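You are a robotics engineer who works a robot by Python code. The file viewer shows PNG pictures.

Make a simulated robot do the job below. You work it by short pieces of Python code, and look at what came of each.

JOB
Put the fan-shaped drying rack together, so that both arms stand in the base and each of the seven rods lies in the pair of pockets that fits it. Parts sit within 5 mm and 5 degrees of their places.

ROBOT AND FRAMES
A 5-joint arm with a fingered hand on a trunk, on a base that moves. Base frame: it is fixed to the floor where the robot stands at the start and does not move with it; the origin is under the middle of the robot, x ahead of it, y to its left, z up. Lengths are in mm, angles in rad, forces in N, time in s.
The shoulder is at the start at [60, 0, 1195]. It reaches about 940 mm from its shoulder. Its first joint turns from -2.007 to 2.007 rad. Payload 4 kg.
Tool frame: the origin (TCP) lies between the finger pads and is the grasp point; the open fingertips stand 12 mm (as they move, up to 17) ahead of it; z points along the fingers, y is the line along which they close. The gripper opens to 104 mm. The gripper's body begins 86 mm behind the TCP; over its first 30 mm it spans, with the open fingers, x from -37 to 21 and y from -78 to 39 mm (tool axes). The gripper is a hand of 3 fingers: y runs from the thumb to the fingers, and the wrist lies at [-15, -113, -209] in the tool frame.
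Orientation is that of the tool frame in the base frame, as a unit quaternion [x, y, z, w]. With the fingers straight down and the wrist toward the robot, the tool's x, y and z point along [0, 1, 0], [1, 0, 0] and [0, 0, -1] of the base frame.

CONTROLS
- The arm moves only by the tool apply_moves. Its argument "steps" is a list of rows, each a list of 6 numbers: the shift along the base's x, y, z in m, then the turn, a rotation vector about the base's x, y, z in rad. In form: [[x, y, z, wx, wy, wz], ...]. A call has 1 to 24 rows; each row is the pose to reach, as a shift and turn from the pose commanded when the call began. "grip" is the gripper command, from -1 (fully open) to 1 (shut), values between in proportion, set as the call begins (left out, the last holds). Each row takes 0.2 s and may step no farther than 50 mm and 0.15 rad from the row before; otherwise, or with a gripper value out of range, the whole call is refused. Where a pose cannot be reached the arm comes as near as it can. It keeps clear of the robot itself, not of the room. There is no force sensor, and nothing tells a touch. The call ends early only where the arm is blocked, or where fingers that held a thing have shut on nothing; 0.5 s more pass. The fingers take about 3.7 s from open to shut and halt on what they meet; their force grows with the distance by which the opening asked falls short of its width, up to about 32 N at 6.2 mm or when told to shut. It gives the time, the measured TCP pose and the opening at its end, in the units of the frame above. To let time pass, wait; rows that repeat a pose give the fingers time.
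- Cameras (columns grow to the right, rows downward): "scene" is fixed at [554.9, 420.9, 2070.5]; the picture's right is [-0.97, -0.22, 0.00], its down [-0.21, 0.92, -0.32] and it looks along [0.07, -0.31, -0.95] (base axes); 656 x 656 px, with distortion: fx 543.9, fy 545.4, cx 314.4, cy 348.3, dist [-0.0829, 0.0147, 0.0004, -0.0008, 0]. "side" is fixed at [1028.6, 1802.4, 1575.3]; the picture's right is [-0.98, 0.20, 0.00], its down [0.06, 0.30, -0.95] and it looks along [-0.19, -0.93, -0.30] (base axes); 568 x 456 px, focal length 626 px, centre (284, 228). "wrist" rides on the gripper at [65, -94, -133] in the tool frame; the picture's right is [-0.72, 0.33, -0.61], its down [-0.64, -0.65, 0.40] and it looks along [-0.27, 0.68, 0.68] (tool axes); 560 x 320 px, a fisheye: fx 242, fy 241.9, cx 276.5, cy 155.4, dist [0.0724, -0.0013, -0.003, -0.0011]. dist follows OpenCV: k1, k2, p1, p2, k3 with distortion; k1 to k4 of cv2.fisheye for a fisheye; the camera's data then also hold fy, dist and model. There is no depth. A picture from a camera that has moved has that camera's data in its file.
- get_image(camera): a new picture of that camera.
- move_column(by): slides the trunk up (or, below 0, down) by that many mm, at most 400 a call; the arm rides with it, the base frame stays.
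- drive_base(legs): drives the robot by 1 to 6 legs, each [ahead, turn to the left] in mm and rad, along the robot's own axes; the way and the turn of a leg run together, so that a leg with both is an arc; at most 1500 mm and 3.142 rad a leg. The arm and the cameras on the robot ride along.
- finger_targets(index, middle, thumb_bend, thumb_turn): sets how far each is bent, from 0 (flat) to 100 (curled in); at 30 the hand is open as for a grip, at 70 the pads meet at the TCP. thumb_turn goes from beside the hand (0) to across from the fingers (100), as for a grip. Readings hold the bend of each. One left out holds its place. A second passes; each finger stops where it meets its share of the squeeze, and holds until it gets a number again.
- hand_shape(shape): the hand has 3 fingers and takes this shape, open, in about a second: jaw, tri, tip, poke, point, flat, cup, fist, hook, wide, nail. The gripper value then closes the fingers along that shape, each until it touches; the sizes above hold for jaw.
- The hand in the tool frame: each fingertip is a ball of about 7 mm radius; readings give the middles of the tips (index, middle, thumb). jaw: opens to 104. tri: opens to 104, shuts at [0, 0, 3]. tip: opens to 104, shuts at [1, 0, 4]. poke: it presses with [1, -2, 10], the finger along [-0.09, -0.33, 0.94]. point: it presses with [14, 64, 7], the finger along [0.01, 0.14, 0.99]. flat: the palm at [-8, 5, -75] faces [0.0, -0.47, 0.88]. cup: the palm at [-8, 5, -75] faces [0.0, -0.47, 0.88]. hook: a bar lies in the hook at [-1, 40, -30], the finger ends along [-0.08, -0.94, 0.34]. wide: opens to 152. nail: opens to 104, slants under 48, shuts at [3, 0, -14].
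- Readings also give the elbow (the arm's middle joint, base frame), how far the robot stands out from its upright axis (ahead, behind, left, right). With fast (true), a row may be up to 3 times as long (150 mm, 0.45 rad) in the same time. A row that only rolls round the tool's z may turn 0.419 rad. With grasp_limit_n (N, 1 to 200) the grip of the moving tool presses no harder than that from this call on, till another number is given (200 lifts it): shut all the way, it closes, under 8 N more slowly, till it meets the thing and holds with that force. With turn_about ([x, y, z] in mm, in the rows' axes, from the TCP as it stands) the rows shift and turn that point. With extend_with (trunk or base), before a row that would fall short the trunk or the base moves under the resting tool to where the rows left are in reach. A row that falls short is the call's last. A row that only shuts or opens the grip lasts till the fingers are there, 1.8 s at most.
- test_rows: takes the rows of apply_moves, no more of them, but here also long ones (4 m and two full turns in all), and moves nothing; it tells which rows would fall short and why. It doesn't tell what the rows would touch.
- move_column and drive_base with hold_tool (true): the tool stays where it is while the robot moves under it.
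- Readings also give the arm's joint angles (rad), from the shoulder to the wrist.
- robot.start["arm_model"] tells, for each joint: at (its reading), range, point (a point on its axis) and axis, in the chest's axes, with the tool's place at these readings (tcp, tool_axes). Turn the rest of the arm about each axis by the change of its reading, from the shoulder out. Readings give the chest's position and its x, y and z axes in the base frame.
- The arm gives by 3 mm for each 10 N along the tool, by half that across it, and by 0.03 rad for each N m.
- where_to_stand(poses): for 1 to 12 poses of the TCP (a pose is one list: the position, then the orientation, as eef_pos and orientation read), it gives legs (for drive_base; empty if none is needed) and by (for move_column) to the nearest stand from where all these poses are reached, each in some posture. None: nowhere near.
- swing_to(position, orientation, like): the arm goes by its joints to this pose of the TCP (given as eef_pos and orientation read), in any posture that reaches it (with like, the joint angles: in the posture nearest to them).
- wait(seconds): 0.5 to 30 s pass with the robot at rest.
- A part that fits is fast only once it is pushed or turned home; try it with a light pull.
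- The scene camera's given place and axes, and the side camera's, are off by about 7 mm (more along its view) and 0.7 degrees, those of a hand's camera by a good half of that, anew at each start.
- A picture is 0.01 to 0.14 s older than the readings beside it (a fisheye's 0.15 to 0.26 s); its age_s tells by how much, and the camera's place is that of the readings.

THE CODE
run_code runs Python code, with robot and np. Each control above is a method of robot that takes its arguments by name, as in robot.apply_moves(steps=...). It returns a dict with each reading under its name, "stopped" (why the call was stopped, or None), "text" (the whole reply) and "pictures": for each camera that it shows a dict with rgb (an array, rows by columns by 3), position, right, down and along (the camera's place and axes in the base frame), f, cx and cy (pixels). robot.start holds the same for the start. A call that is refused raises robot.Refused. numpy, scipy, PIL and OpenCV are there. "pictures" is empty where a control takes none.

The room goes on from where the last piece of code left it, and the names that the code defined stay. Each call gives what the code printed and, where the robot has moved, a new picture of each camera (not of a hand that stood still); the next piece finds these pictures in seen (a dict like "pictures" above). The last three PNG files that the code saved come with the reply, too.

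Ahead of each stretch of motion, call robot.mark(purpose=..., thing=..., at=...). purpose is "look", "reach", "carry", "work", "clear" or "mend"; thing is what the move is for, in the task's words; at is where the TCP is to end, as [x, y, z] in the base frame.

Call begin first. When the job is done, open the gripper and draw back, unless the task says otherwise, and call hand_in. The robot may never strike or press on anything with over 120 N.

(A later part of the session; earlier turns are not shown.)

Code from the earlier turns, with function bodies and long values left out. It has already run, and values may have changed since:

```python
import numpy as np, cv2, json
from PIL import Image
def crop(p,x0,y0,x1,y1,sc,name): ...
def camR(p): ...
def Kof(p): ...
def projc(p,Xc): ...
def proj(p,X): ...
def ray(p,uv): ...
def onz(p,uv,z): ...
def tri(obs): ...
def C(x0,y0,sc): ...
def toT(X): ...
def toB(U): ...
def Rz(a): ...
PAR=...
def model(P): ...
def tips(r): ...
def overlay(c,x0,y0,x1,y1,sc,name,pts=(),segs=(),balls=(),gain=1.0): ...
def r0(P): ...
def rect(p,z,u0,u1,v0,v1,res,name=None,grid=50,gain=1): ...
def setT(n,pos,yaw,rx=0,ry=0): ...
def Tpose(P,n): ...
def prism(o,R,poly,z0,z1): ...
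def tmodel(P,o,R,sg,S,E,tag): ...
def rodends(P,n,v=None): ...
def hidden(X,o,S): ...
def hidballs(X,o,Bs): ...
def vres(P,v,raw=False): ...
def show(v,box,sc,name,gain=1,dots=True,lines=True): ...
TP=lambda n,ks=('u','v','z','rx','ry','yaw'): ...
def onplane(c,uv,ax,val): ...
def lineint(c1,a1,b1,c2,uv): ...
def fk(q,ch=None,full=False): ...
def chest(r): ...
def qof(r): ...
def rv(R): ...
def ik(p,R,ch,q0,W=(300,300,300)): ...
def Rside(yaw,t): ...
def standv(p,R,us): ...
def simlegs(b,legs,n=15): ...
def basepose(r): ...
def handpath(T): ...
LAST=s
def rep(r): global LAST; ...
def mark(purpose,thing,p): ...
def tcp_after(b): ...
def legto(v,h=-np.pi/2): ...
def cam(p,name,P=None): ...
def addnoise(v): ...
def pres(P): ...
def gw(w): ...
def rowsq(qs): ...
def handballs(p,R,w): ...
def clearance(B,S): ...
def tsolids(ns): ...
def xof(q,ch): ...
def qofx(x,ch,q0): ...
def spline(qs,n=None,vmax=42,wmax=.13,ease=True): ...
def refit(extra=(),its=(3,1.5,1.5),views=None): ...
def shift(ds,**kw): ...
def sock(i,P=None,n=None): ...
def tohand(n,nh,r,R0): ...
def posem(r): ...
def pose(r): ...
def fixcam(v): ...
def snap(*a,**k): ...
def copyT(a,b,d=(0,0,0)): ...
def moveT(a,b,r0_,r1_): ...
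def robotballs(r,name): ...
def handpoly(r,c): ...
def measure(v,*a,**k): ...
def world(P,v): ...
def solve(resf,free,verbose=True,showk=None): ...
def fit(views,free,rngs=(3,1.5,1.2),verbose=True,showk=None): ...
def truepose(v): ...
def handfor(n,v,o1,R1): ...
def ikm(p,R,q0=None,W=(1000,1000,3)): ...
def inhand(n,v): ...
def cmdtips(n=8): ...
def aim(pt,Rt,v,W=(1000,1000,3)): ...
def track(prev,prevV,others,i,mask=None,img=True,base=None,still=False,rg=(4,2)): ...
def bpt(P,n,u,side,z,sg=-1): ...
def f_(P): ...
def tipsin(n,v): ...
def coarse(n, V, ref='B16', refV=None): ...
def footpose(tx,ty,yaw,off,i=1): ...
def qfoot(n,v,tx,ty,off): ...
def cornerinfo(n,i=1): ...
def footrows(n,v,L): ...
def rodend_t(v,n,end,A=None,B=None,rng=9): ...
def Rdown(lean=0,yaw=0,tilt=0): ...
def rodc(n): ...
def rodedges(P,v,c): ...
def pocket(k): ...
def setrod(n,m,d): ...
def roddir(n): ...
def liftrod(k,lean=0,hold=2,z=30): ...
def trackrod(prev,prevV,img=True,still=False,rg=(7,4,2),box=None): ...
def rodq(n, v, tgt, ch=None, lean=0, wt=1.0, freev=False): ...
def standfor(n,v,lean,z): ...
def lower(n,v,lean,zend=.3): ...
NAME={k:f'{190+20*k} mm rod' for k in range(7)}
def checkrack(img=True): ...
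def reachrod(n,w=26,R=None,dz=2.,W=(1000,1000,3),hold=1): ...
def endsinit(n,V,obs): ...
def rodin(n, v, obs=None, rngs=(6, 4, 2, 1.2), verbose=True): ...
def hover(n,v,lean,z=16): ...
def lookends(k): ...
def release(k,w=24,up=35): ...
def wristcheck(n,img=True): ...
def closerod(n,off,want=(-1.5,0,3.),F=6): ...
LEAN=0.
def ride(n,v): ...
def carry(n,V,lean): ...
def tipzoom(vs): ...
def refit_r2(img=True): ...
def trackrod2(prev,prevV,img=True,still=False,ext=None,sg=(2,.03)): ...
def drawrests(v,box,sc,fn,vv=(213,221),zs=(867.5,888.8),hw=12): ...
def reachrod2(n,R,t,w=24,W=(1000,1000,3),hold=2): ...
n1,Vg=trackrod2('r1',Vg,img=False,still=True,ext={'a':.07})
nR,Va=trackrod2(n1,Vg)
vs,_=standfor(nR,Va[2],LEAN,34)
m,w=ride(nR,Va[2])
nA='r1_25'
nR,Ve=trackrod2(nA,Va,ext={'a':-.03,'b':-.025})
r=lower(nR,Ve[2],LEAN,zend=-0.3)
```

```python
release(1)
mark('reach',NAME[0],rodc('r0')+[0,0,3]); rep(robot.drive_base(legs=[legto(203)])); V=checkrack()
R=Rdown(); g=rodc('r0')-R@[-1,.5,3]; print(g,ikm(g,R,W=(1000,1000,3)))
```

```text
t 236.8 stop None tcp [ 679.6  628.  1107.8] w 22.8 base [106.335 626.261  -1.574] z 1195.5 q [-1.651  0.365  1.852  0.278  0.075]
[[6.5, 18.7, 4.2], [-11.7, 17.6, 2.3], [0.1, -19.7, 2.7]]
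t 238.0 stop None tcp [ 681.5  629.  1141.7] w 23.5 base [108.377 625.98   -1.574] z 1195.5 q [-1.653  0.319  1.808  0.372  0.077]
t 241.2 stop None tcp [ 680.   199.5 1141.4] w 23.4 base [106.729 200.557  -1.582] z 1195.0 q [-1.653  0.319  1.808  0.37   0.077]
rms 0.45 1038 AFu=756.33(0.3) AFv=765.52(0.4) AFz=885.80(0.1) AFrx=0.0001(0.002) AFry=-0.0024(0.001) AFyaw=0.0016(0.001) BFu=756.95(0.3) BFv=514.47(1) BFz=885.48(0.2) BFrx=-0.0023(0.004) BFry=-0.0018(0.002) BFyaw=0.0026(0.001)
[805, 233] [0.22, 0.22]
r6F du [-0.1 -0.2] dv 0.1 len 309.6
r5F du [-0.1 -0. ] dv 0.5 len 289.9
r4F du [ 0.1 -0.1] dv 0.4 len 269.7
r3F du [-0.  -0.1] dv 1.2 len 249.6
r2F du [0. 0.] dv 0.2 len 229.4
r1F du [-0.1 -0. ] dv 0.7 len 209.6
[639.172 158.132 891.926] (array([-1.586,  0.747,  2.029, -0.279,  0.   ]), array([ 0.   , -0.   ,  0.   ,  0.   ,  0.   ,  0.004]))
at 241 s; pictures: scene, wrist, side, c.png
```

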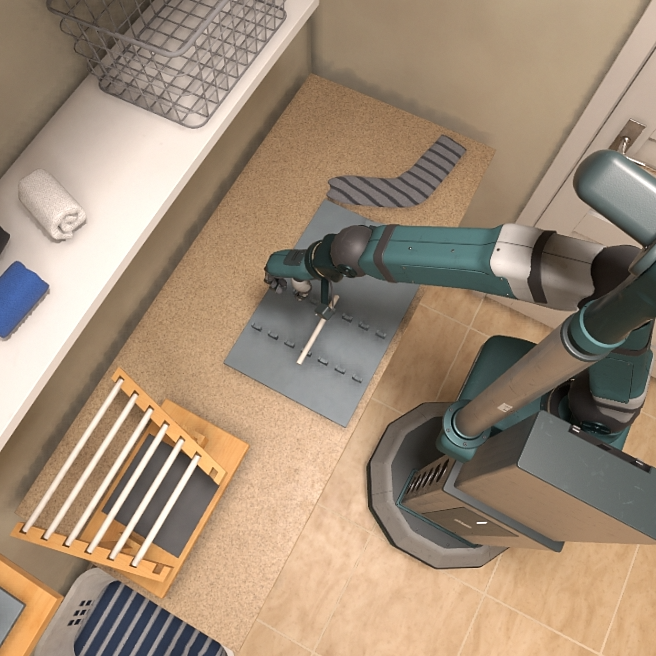

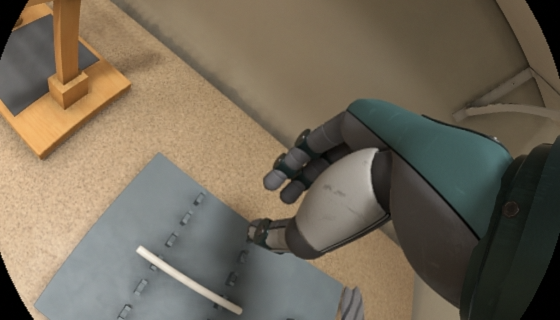

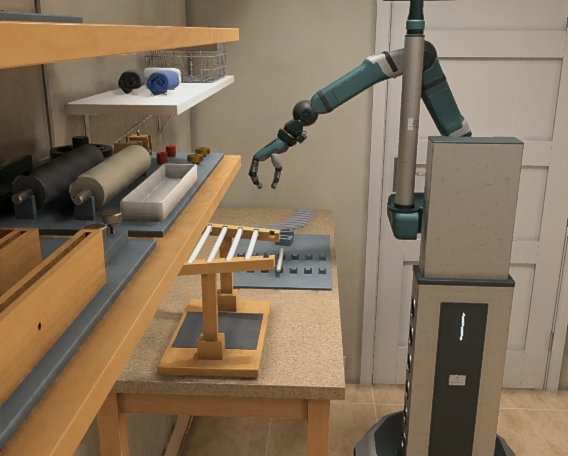

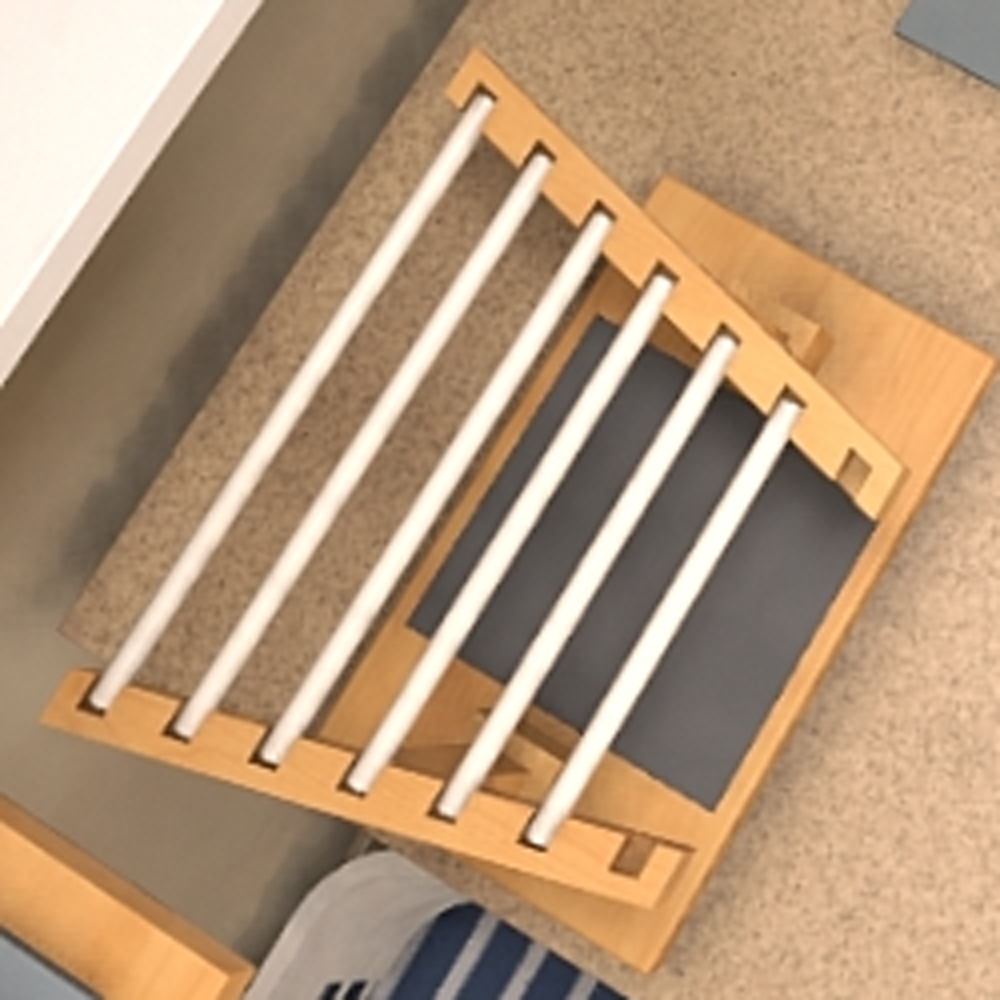

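```python
off=reachrod2('r0',Rdown(),[-.3,.3,3]); print(off,LAST['fingertips']); Vg,off2=wristcheck('r0')
```

```text
target [639.372 157.432 891.926] [-1.585  0.747  2.028 -0.279  0.   ] [ 0.    -0.     0.     0.     0.     0.003]
t 243.8 stop None tcp [639.1 158.1 891. ] w 23.4 base [106.684 200.338  -1.582] z 1195.0 q [-1.587  0.749  2.025 -0.276 -0.005]
[-0.987  0.548  2.075] [[6.5, 18.7, 4.2], [-11.1, 19.4, 3.7], [0.1, -19.7, 2.7]]
rms 0.4 205 n78_0=-1.84(0.09) n78_1=-0.2831(0.1) n78_2=-1.24(0.1) n78_3=0.0025(0.0007) n78_4=0.0003(0.001) n78_5=0.0011(0.0006)
[199] [0.22]
rod in tool [-0.73   2.392  0.829] [ 1.     0.012 -0.001]
at 244 s; pictures: scene, wrist, side, a.png
```

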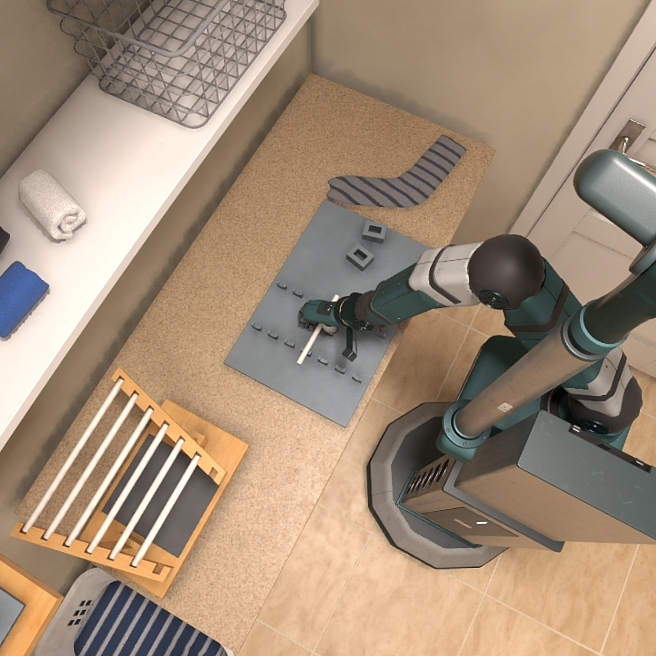

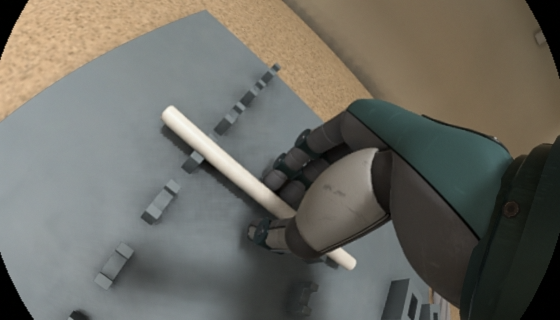

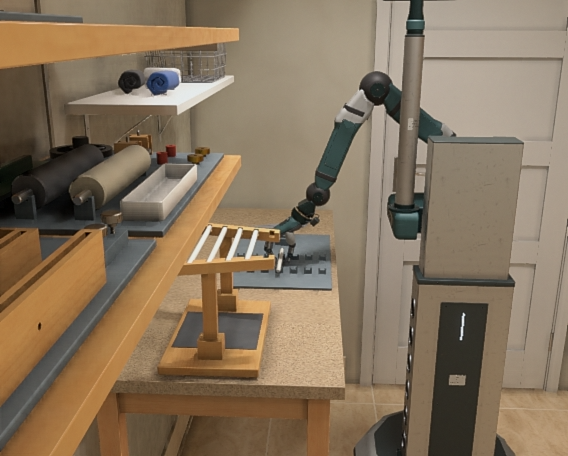

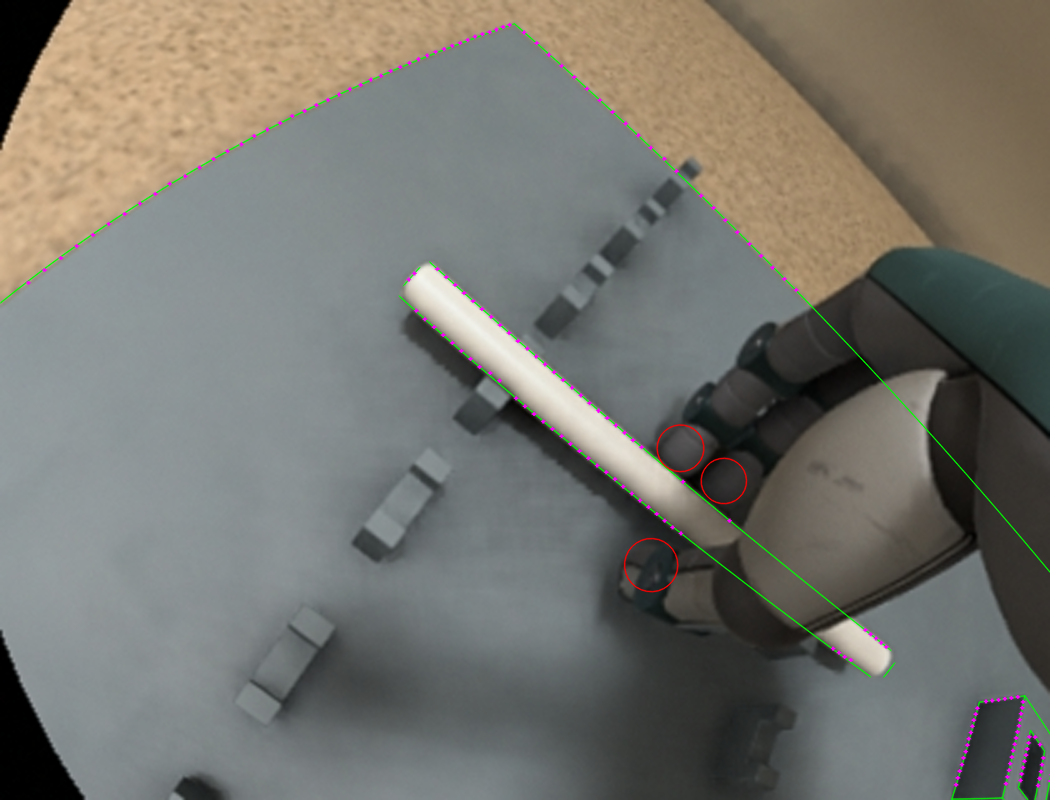

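```python
Vr0=Vg; Vg=closerod('r0',off2,want=(-1.,0.6,3.3)); tipzoom([Vr0[2],Vg[2],Ve[2]])
```

```text
trim [1.797 0.024 2.467]
t 245.1 stop None tcp [640.2 158.1 893.2] w 8.3 base [106.78  200.364  -1.582] z 1195.0 q [-1.587  0.745  2.023 -0.269 -0.003]
[67.0, 67.0, 67.0, 100.0] [[6.2, 11.6, 4.1], [-10.2, 11.2, 3.8], [0.3, -11.0, 3.4]]
rms 0.4 134 n79_0=-1.02(0.2) n79_1=0.34(0.3) n79_2=-0.80(0.2) n79_3=0.0021(0.001) n79_4=0.0012(0.001) n79_5=0.0012(0.001)
[128] [0.18]
rod in tool [-1.308  0.535  3.455] [1.    0.011 0.   ]
at 245 s; pictures: scene, wrist, side, a.png, c.png
```

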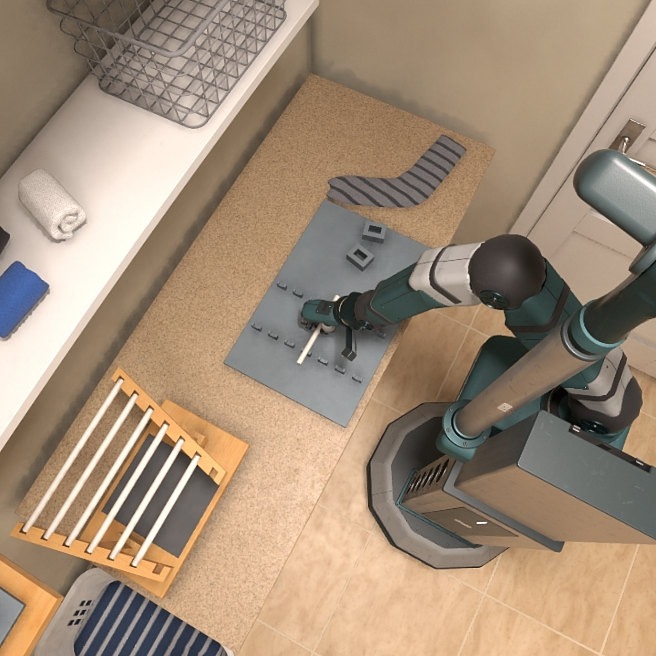

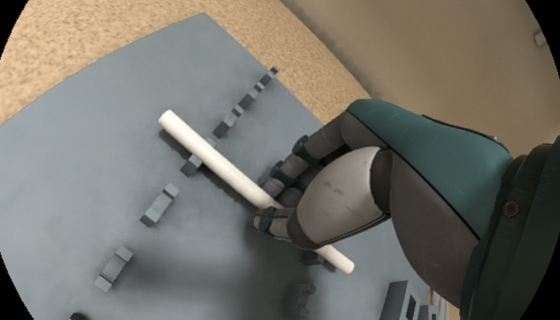

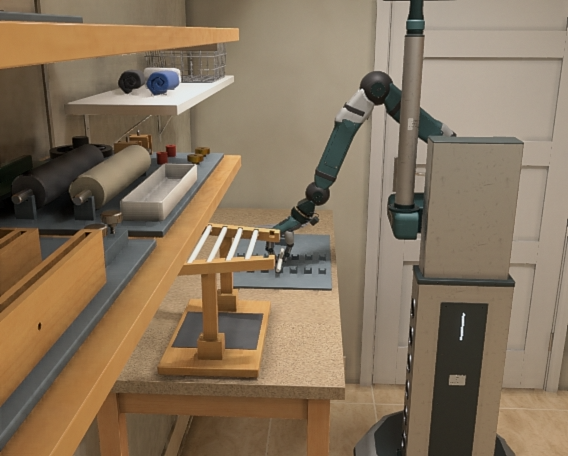

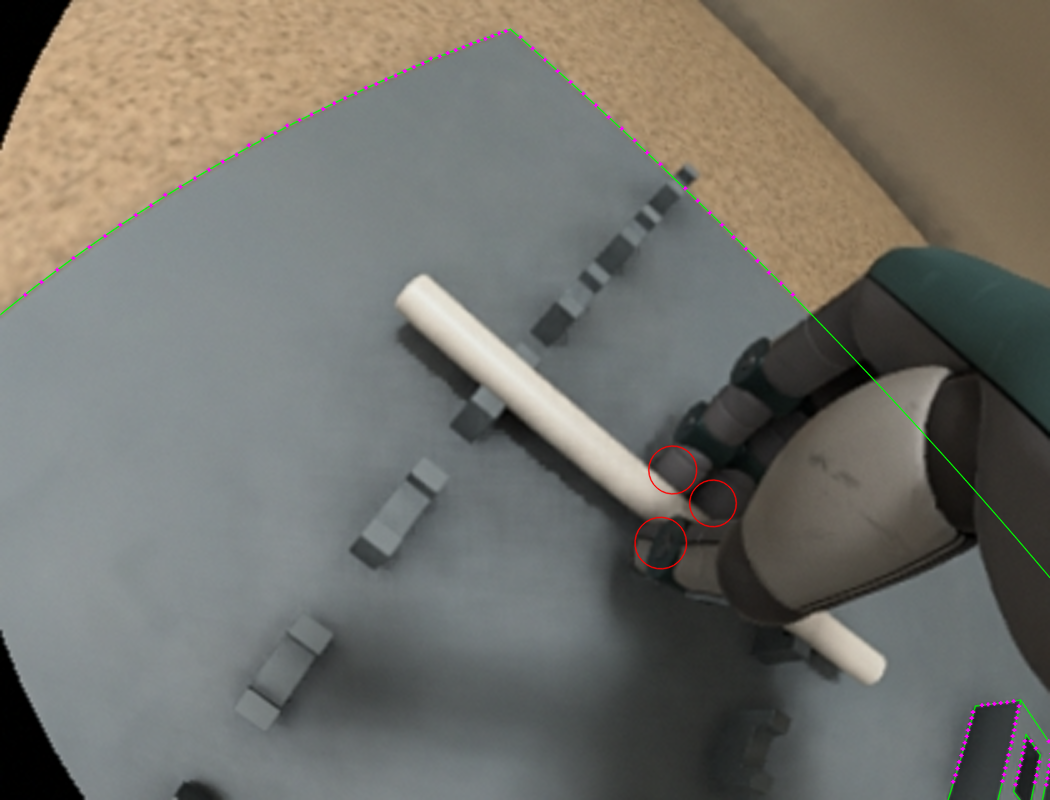

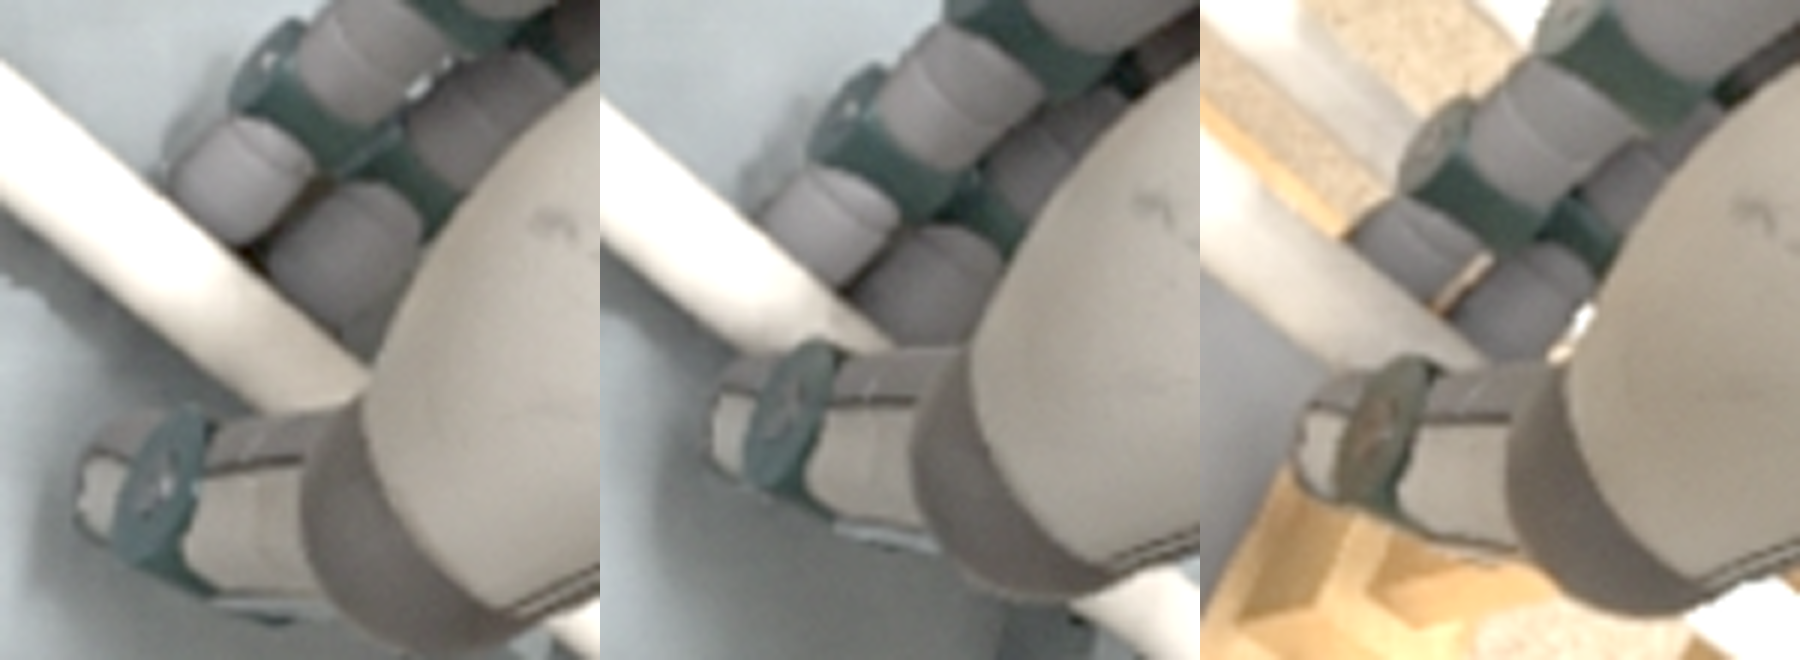

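```python
mark('carry',NAME[0],pocket(0).mean(0)+[0,0,3]); liftrod(0,LEAN,z=36,hold=2); print(LAST['fingertips'],LAST['bend'])
nR,Va=trackrod('r0',Vg); tipzoom([Vg[2],Va[2]])
```

```text
[-1.581  0.202  1.98   0.314 -0.   ] [ 0.  0. -0. -0.  0. -0.]
t 247.4 stop None tcp [ 635.1  155.2 1137.6] w 7.5 base [106.78  200.364  -1.582] z 1195.0 q [-1.581  0.201  1.983  0.312  0.   ]
[[6.2, 11.6, 4.1], [-10.2, 11.2, 3.8], [0.3, -11.0, 3.4]] [67.0, 67.0, 67.0, 100.0]
rms 0.56 444 r0_29u=638.86(0.4) r0_29v=156.63(0.5) r0_29z=1130.42(0.6) r0_29a=0.0519(0.007) r0_29b=-0.0508(0.01) n80_0=-0.33(0.2) n80_1=0.1351(0.3) n80_2=0.42(0.1) n80_3=-0.0019(0.0007) n80_4=0.0023(0.001) n80_5=0.0021(0.0003)
[1, 2, 430] [0.47, 0.77, 0.29]
in tool [1.346 4.111 7.543] [0.997 0.054 0.049] ends-pockets [[-2.6, -482.8, 33.5], [7.9, -483.9, 23.5]]
at 247 s; pictures: scene, wrist, side, a.png, b.png, c.png
```

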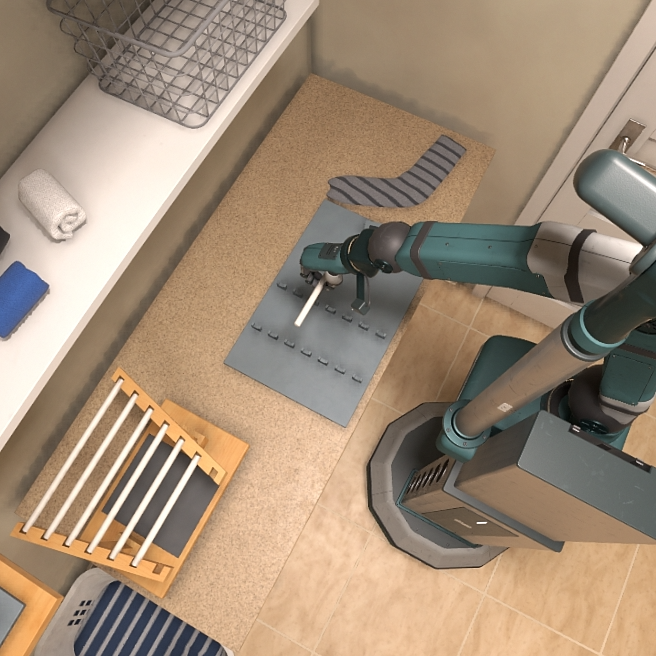

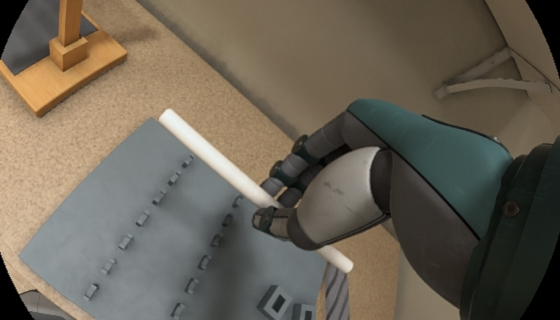

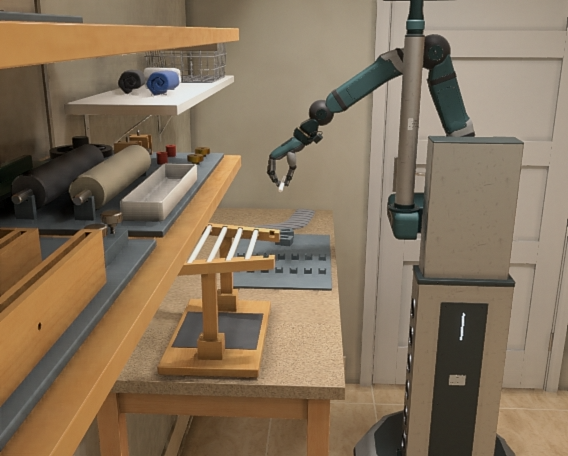

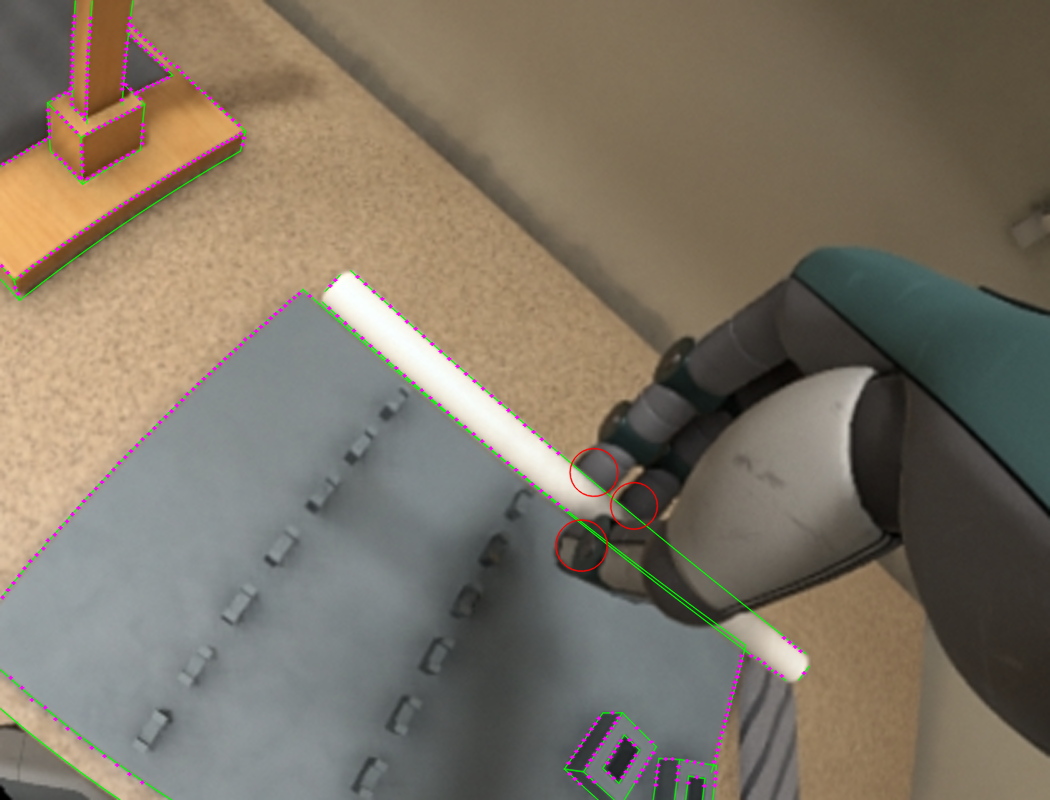

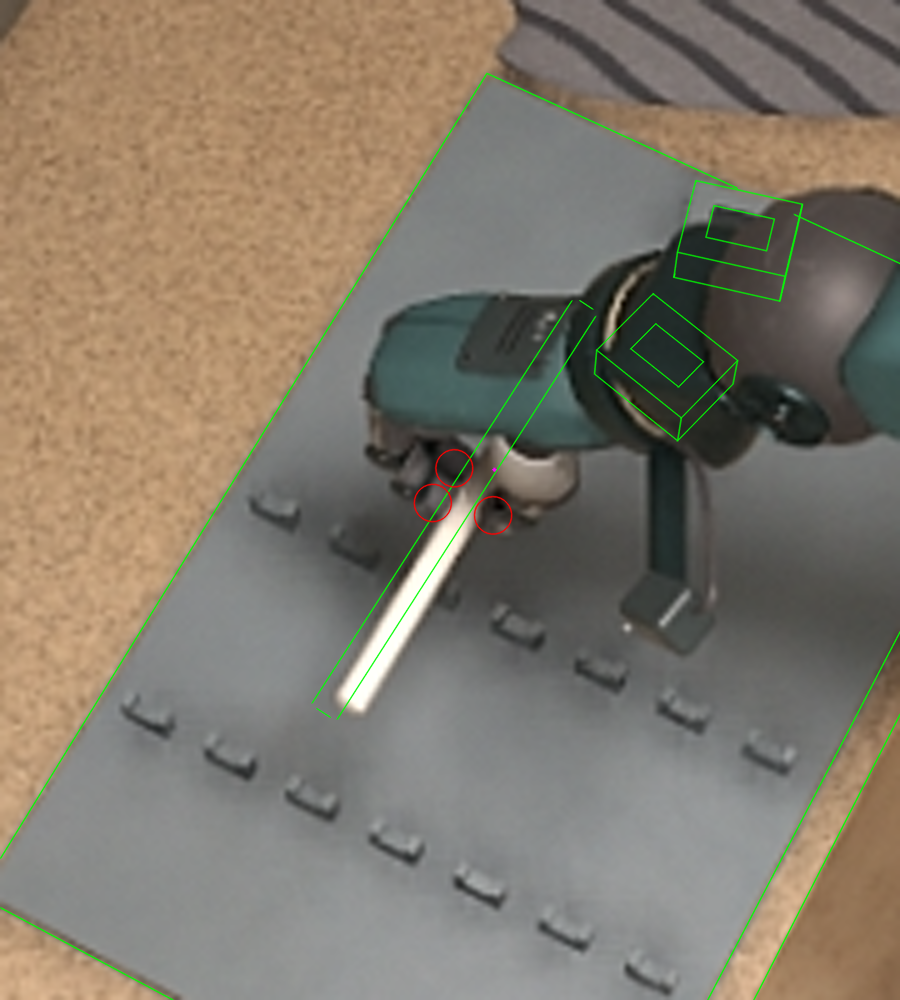

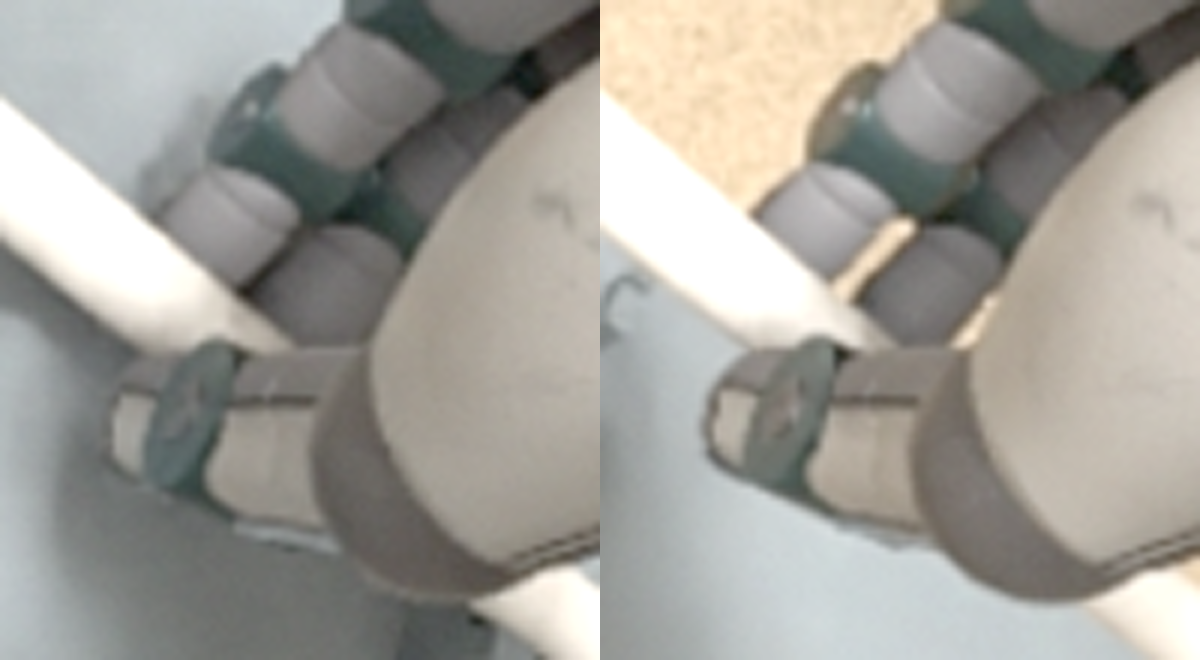

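```python
nR,Va=trackrod2('r0',Vg,img=False); nA=nR
assert len(Va[0]['m'])>15 and abs(PAR[nR+'b'])<.025
vs,_=standfor(nR,Va[2],LEAN,34); print(vs)
r=rep(robot.drive_base(legs=[legto(vs)])); assert r['stopped'] is None
m,w=ride(nR,Va[2]); hover(m,w,LEAN,z=18)
nR,Ve=trackrod2(nA,Va); print(LAST['fingertips']); print(rodq(nR,Ve[2],pocket(0),lean=LEAN))
```

```text
rms 0.58 456 r0_30u=634.26(0.1) r0_30v=153.62(0.3) r0_30z=1136.73(0.4) r0_30a=-0.0131(0.003) r0_30b=0.0517(0.005) n81_0=-0.74(0.2) n81_1=0.34(0.3) n81_2=0.31(0.1) n81_3=-0.0024(0.0006) n81_4=0.0007(0.0009) n81_5=0.0018(0.0003)
[29, 3, 413] [0.16, 0.26, 0.31]
in tool [-1.881 -0.105  1.141] [ 0.998 -0.012 -0.054] ends-pockets [[-1.0, -485.9, 30.1], [-2.8, -486.8, 39.6]]
Traceback (most recent call last):
  File "code123", line 2, in <module>
    assert len(Va[0]['m'])>15 and abs(PAR[nR+'b'])<.025
           ^^^^^^^^^^^^^^^^^^^^^^^^^^^^^^^^^^^^^^^^^^^^
AssertionError
at 247 s; pictures: none, as the robot has not moved
```

```python
a=cam(Vg[2]['p'],'wrist')['rgb'];b=cam(Va[2]['p'],'wrist')['rgb']
Image.fromarray(cv2.resize(np.vstack([np.hstack([x[100:140,150:190] for x in (a,b)]),np.hstack([x[245:285,325:365] for x in (a,b)])]),None,fx=11,fy=11,interpolation=cv2.INTER_CUBIC)).save('c.png')
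nR,Va=trackrod2('r0',Vg,img=True,sg=(.3,.003)); nA=nR; print(standfor(nR,Va[2],LEAN,34))
```

```text
rms 0.67 473 r0_31u=634.45(0.2) r0_31v=154.31(0.2) r0_31z=1134.69(0.3) r0_31a=0.0102(0.002) r0_31b=0.0029(0.002) n82_0=-1.40(0.2) n82_1=0.1511(0.2) n82_2=0.0355(0.1) n82_3=-0.0023(0.0005) n82_4=-0.0019(0.0007) n82_5=0.0020(0.0003)
[31, 5, 426] [0.3, 0.28, 0.37]
in tool [-0.99   0.746  2.899] [ 1.     0.012 -0.005] ends-pockets [[-3.0, -485.4, 32.7], [-0.4, -486.0, 32.9]]
(np.float64(679.8621303144483), array([-1.582,  0.196,  1.986,  0.314, -0.002]))
at 247 s; pictures: c.png, a.png, b.png
```

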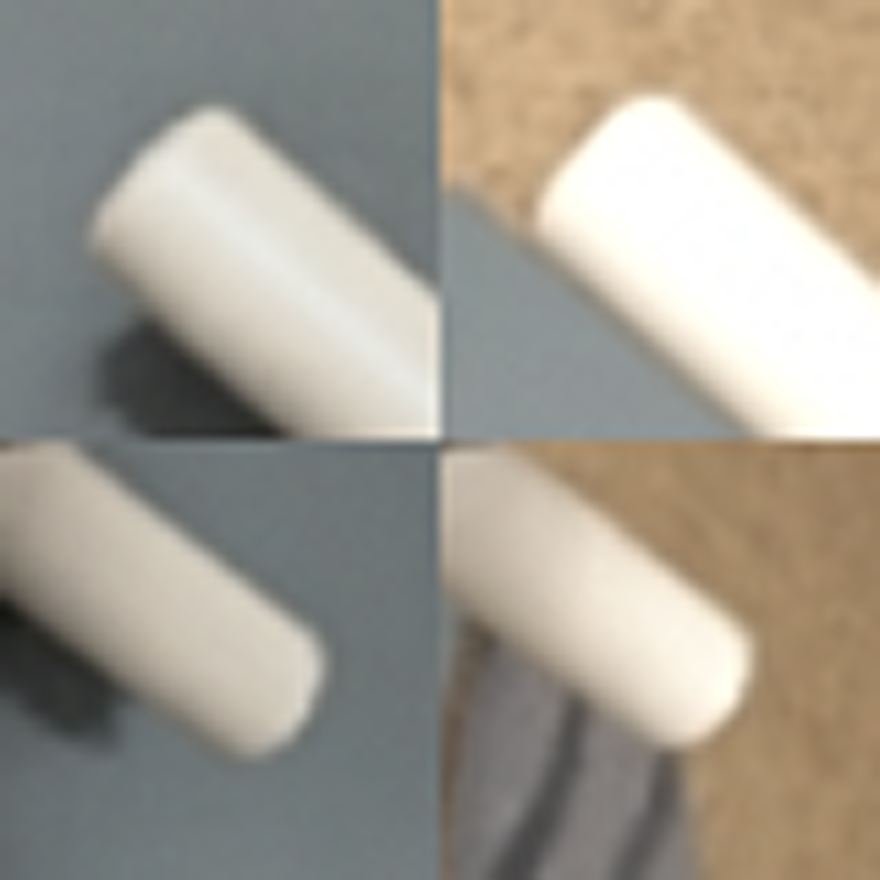

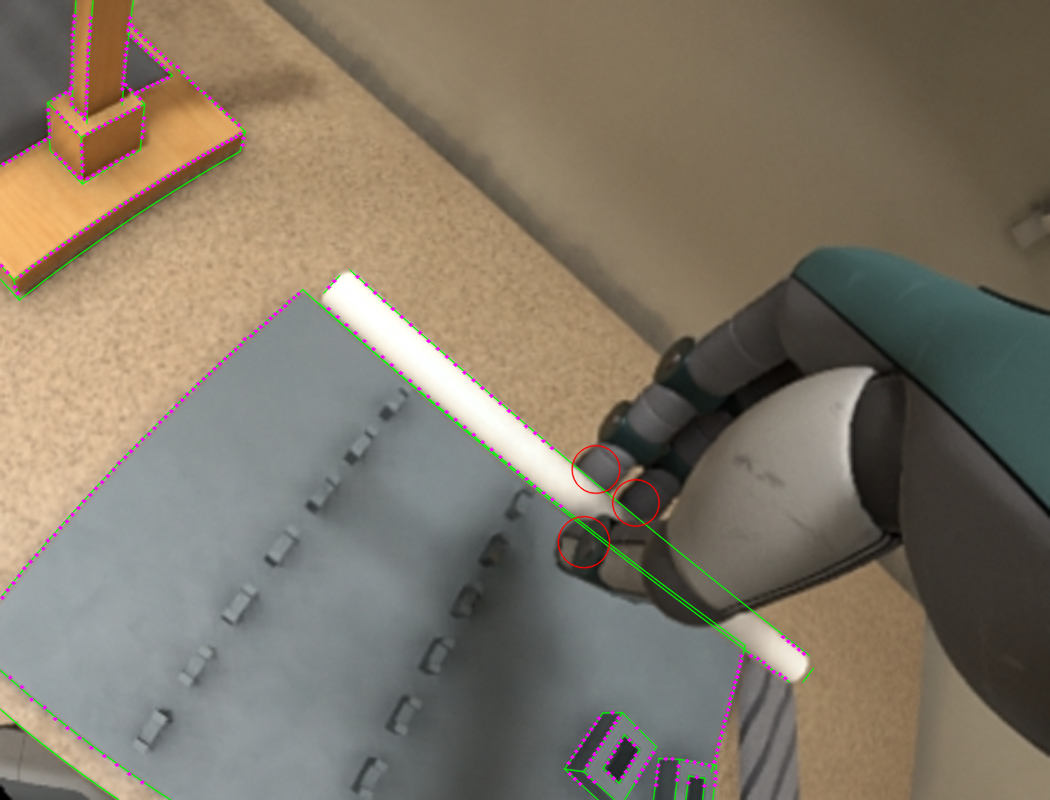

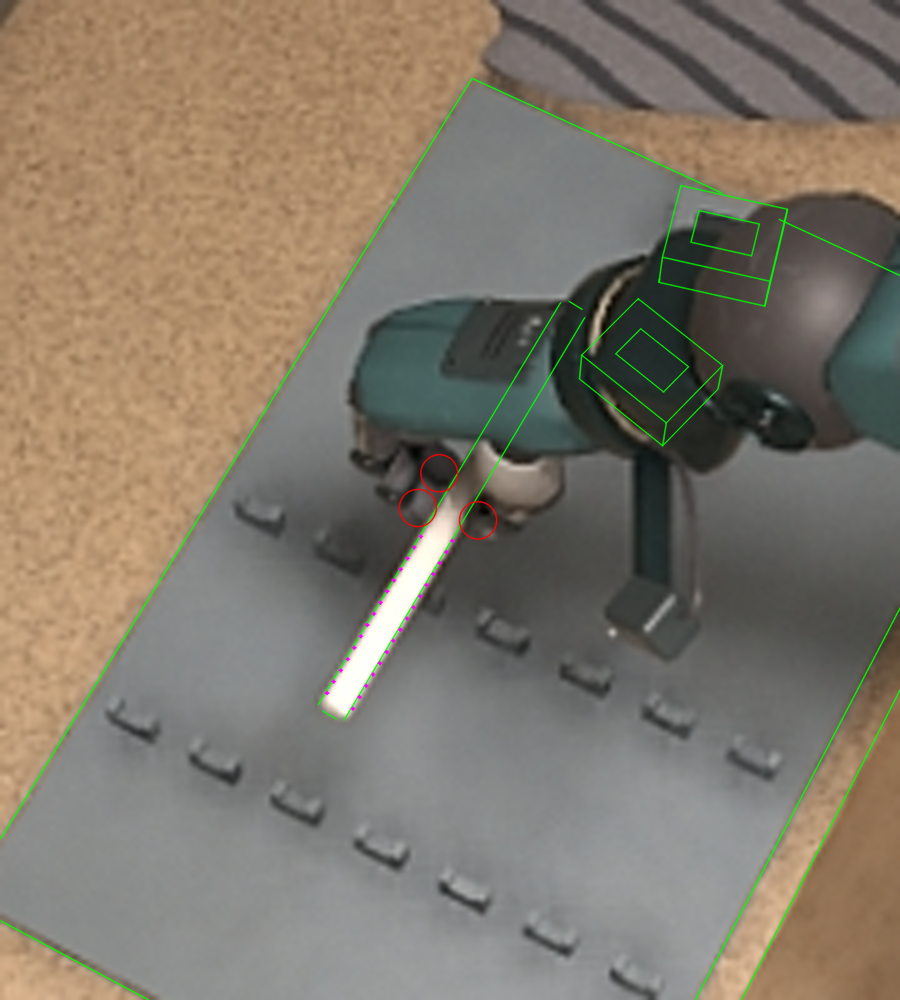

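```python
vs,_=standfor(nR,Va[2],LEAN,34)
r=rep(robot.drive_base(legs=[legto(vs+2)])); assert r['stopped'] is None
m,w=ride(nR,Va[2]); hover(m,w,LEAN,z=18)
nR,Ve=trackrod2(nA,Va,sg=(1,.015)); print(LAST['fingertips']); print(rodq(nR,Ve[2],pocket(0),lean=LEAN))
```

```text
t 250.7 stop None tcp [ 635.6  642.  1136.8] w 7.3 base [106.427 678.463  -1.565] z 1194.3 q [-1.581  0.201  1.983  0.312  0.   ]
[-1.579  0.221  2.001  0.274 -0.001] [ 0.    -0.    -0.    -0.002  0.317  0.   ]
t 252.2 stop None tcp [ 635.2  642.  1122.7] w 7.3 base [106.35  678.753  -1.565] z 1194.3 q [-1.581  0.222  2.     0.276 -0.002]
rms 0.68 865 r0_33u=635.55(0.1) r0_33v=639.97(0.2) r0_33z=1120.60(0.3) r0_33a=-0.0162(0.002) r0_33b=-0.0015(0.004) n83_0=0.48(0.05) n83_1=-0.44(0.06) n83_2=0.78(0.06) n83_3=0.0013(0.0004) n83_4=-0.0015(0.0003) n83_5=0.0009(0.0004)
[41, 11, 802] [0.18, 0.36, 0.43]
in tool [-1.636 -0.111  2.877] [1.    0.002 0.002] ends-pockets [[0.6, 0.3, 19.0], [-1.8, -0.4, 18.4]]
[[6.2, 11.6, 4.1], [-10.2, 11.2, 3.8], [-0.3, -12.2, 3.3]]
(array([-1.58 ,  0.253,  2.02 ,  0.223,  0.013]), array([ 0.   , -0.001,  0.   , -0.004,  0.54 ,  0.   ]))
at 252 s; pictures: scene, wrist, side, a.png, b.png
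```

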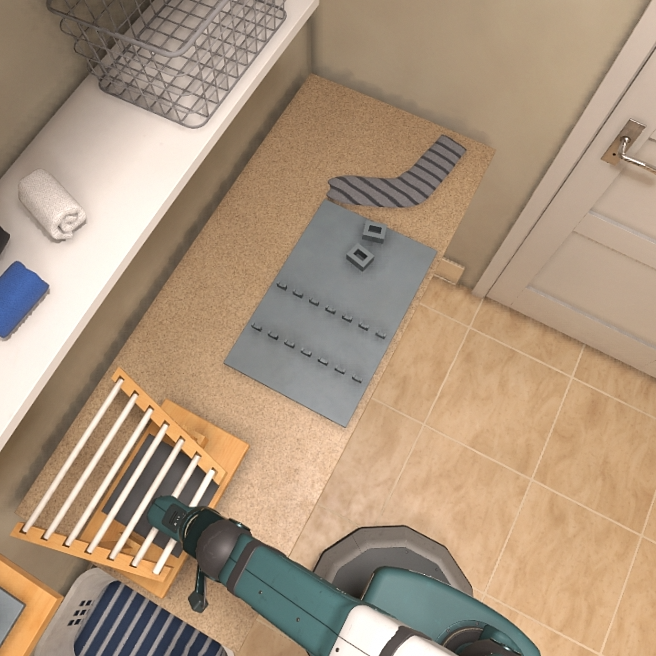

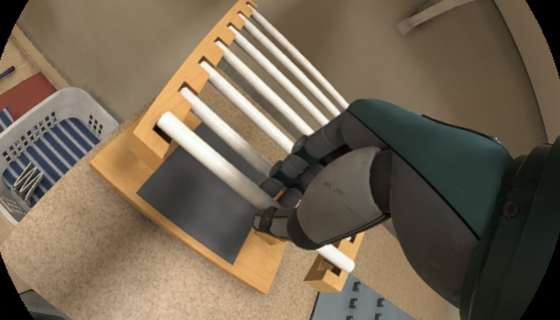

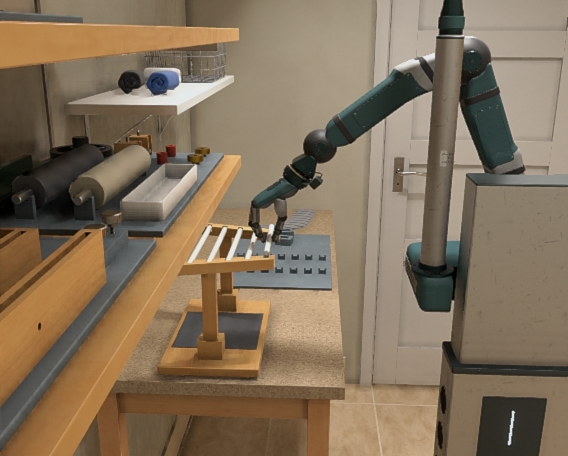

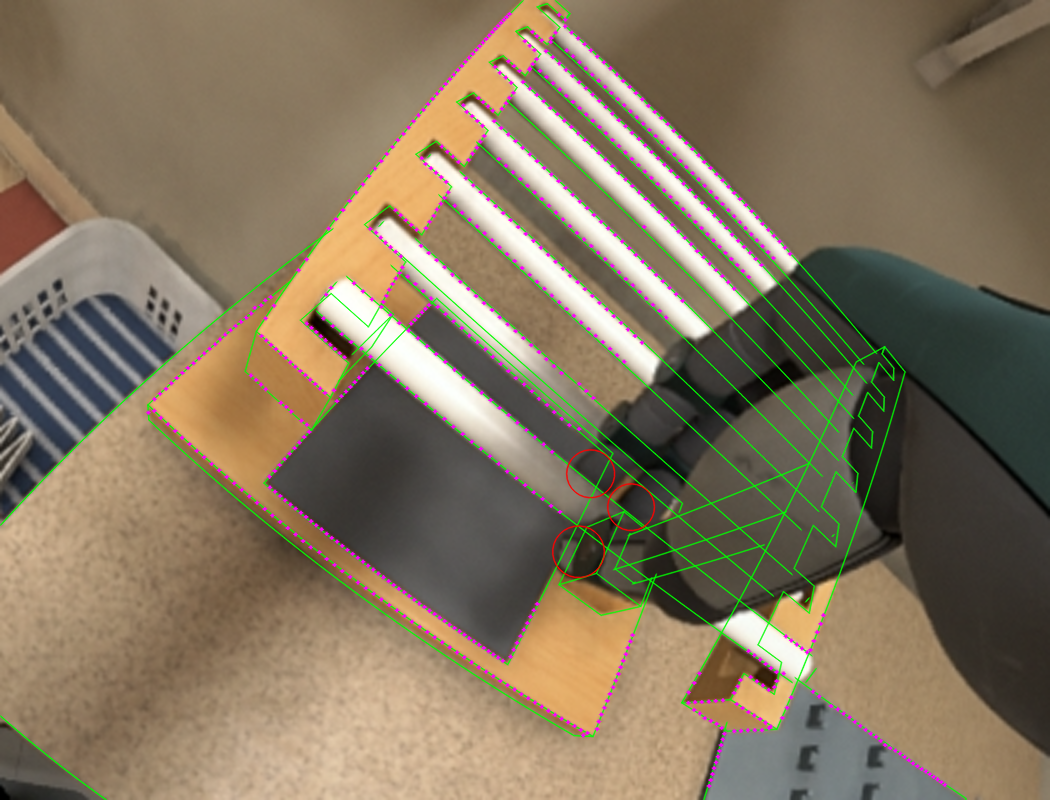

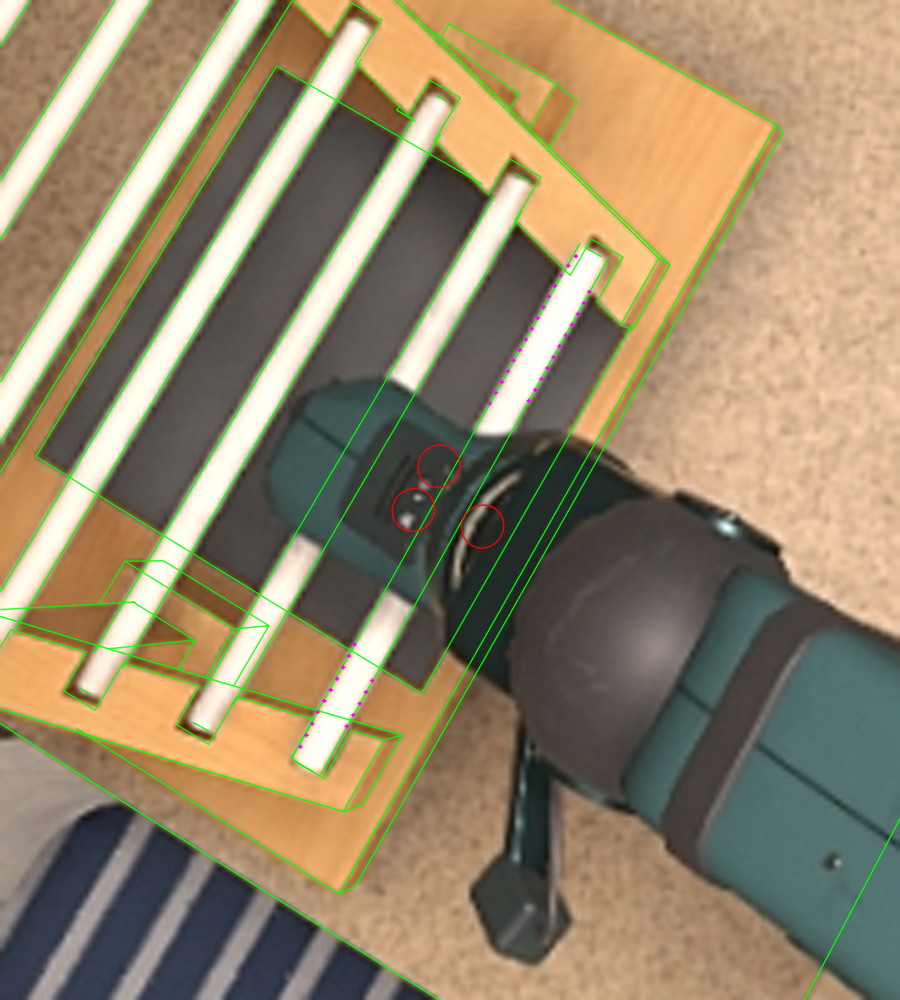

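```python
r=lower(nR,Ve[2],LEAN,zend=0.5); print(r['fingertips']); V=lookends(0)
p=pose(LAST)[0]; print(ikm([540,p[1],1190],Rdown()))
```

```text
t 253.6 stop None tcp [ 635.7  642.  1104.9] w 6.8 base [106.13  678.798  -1.565] z 1194.3 q [-1.58   0.251  2.021  0.222  0.012]
[[6.4, 10.7, 4.6], [-10.2, 11.2, 3.8], [-0.3, -12.2, 3.3]]
(array([-1.584, -0.135,  2.204,  0.427, -0.   ]), array([ 0.   , -0.   , -0.   ,  0.   ,  0.   ,  0.019]))
at 254 s; pictures: scene, wrist, side, c.png
```

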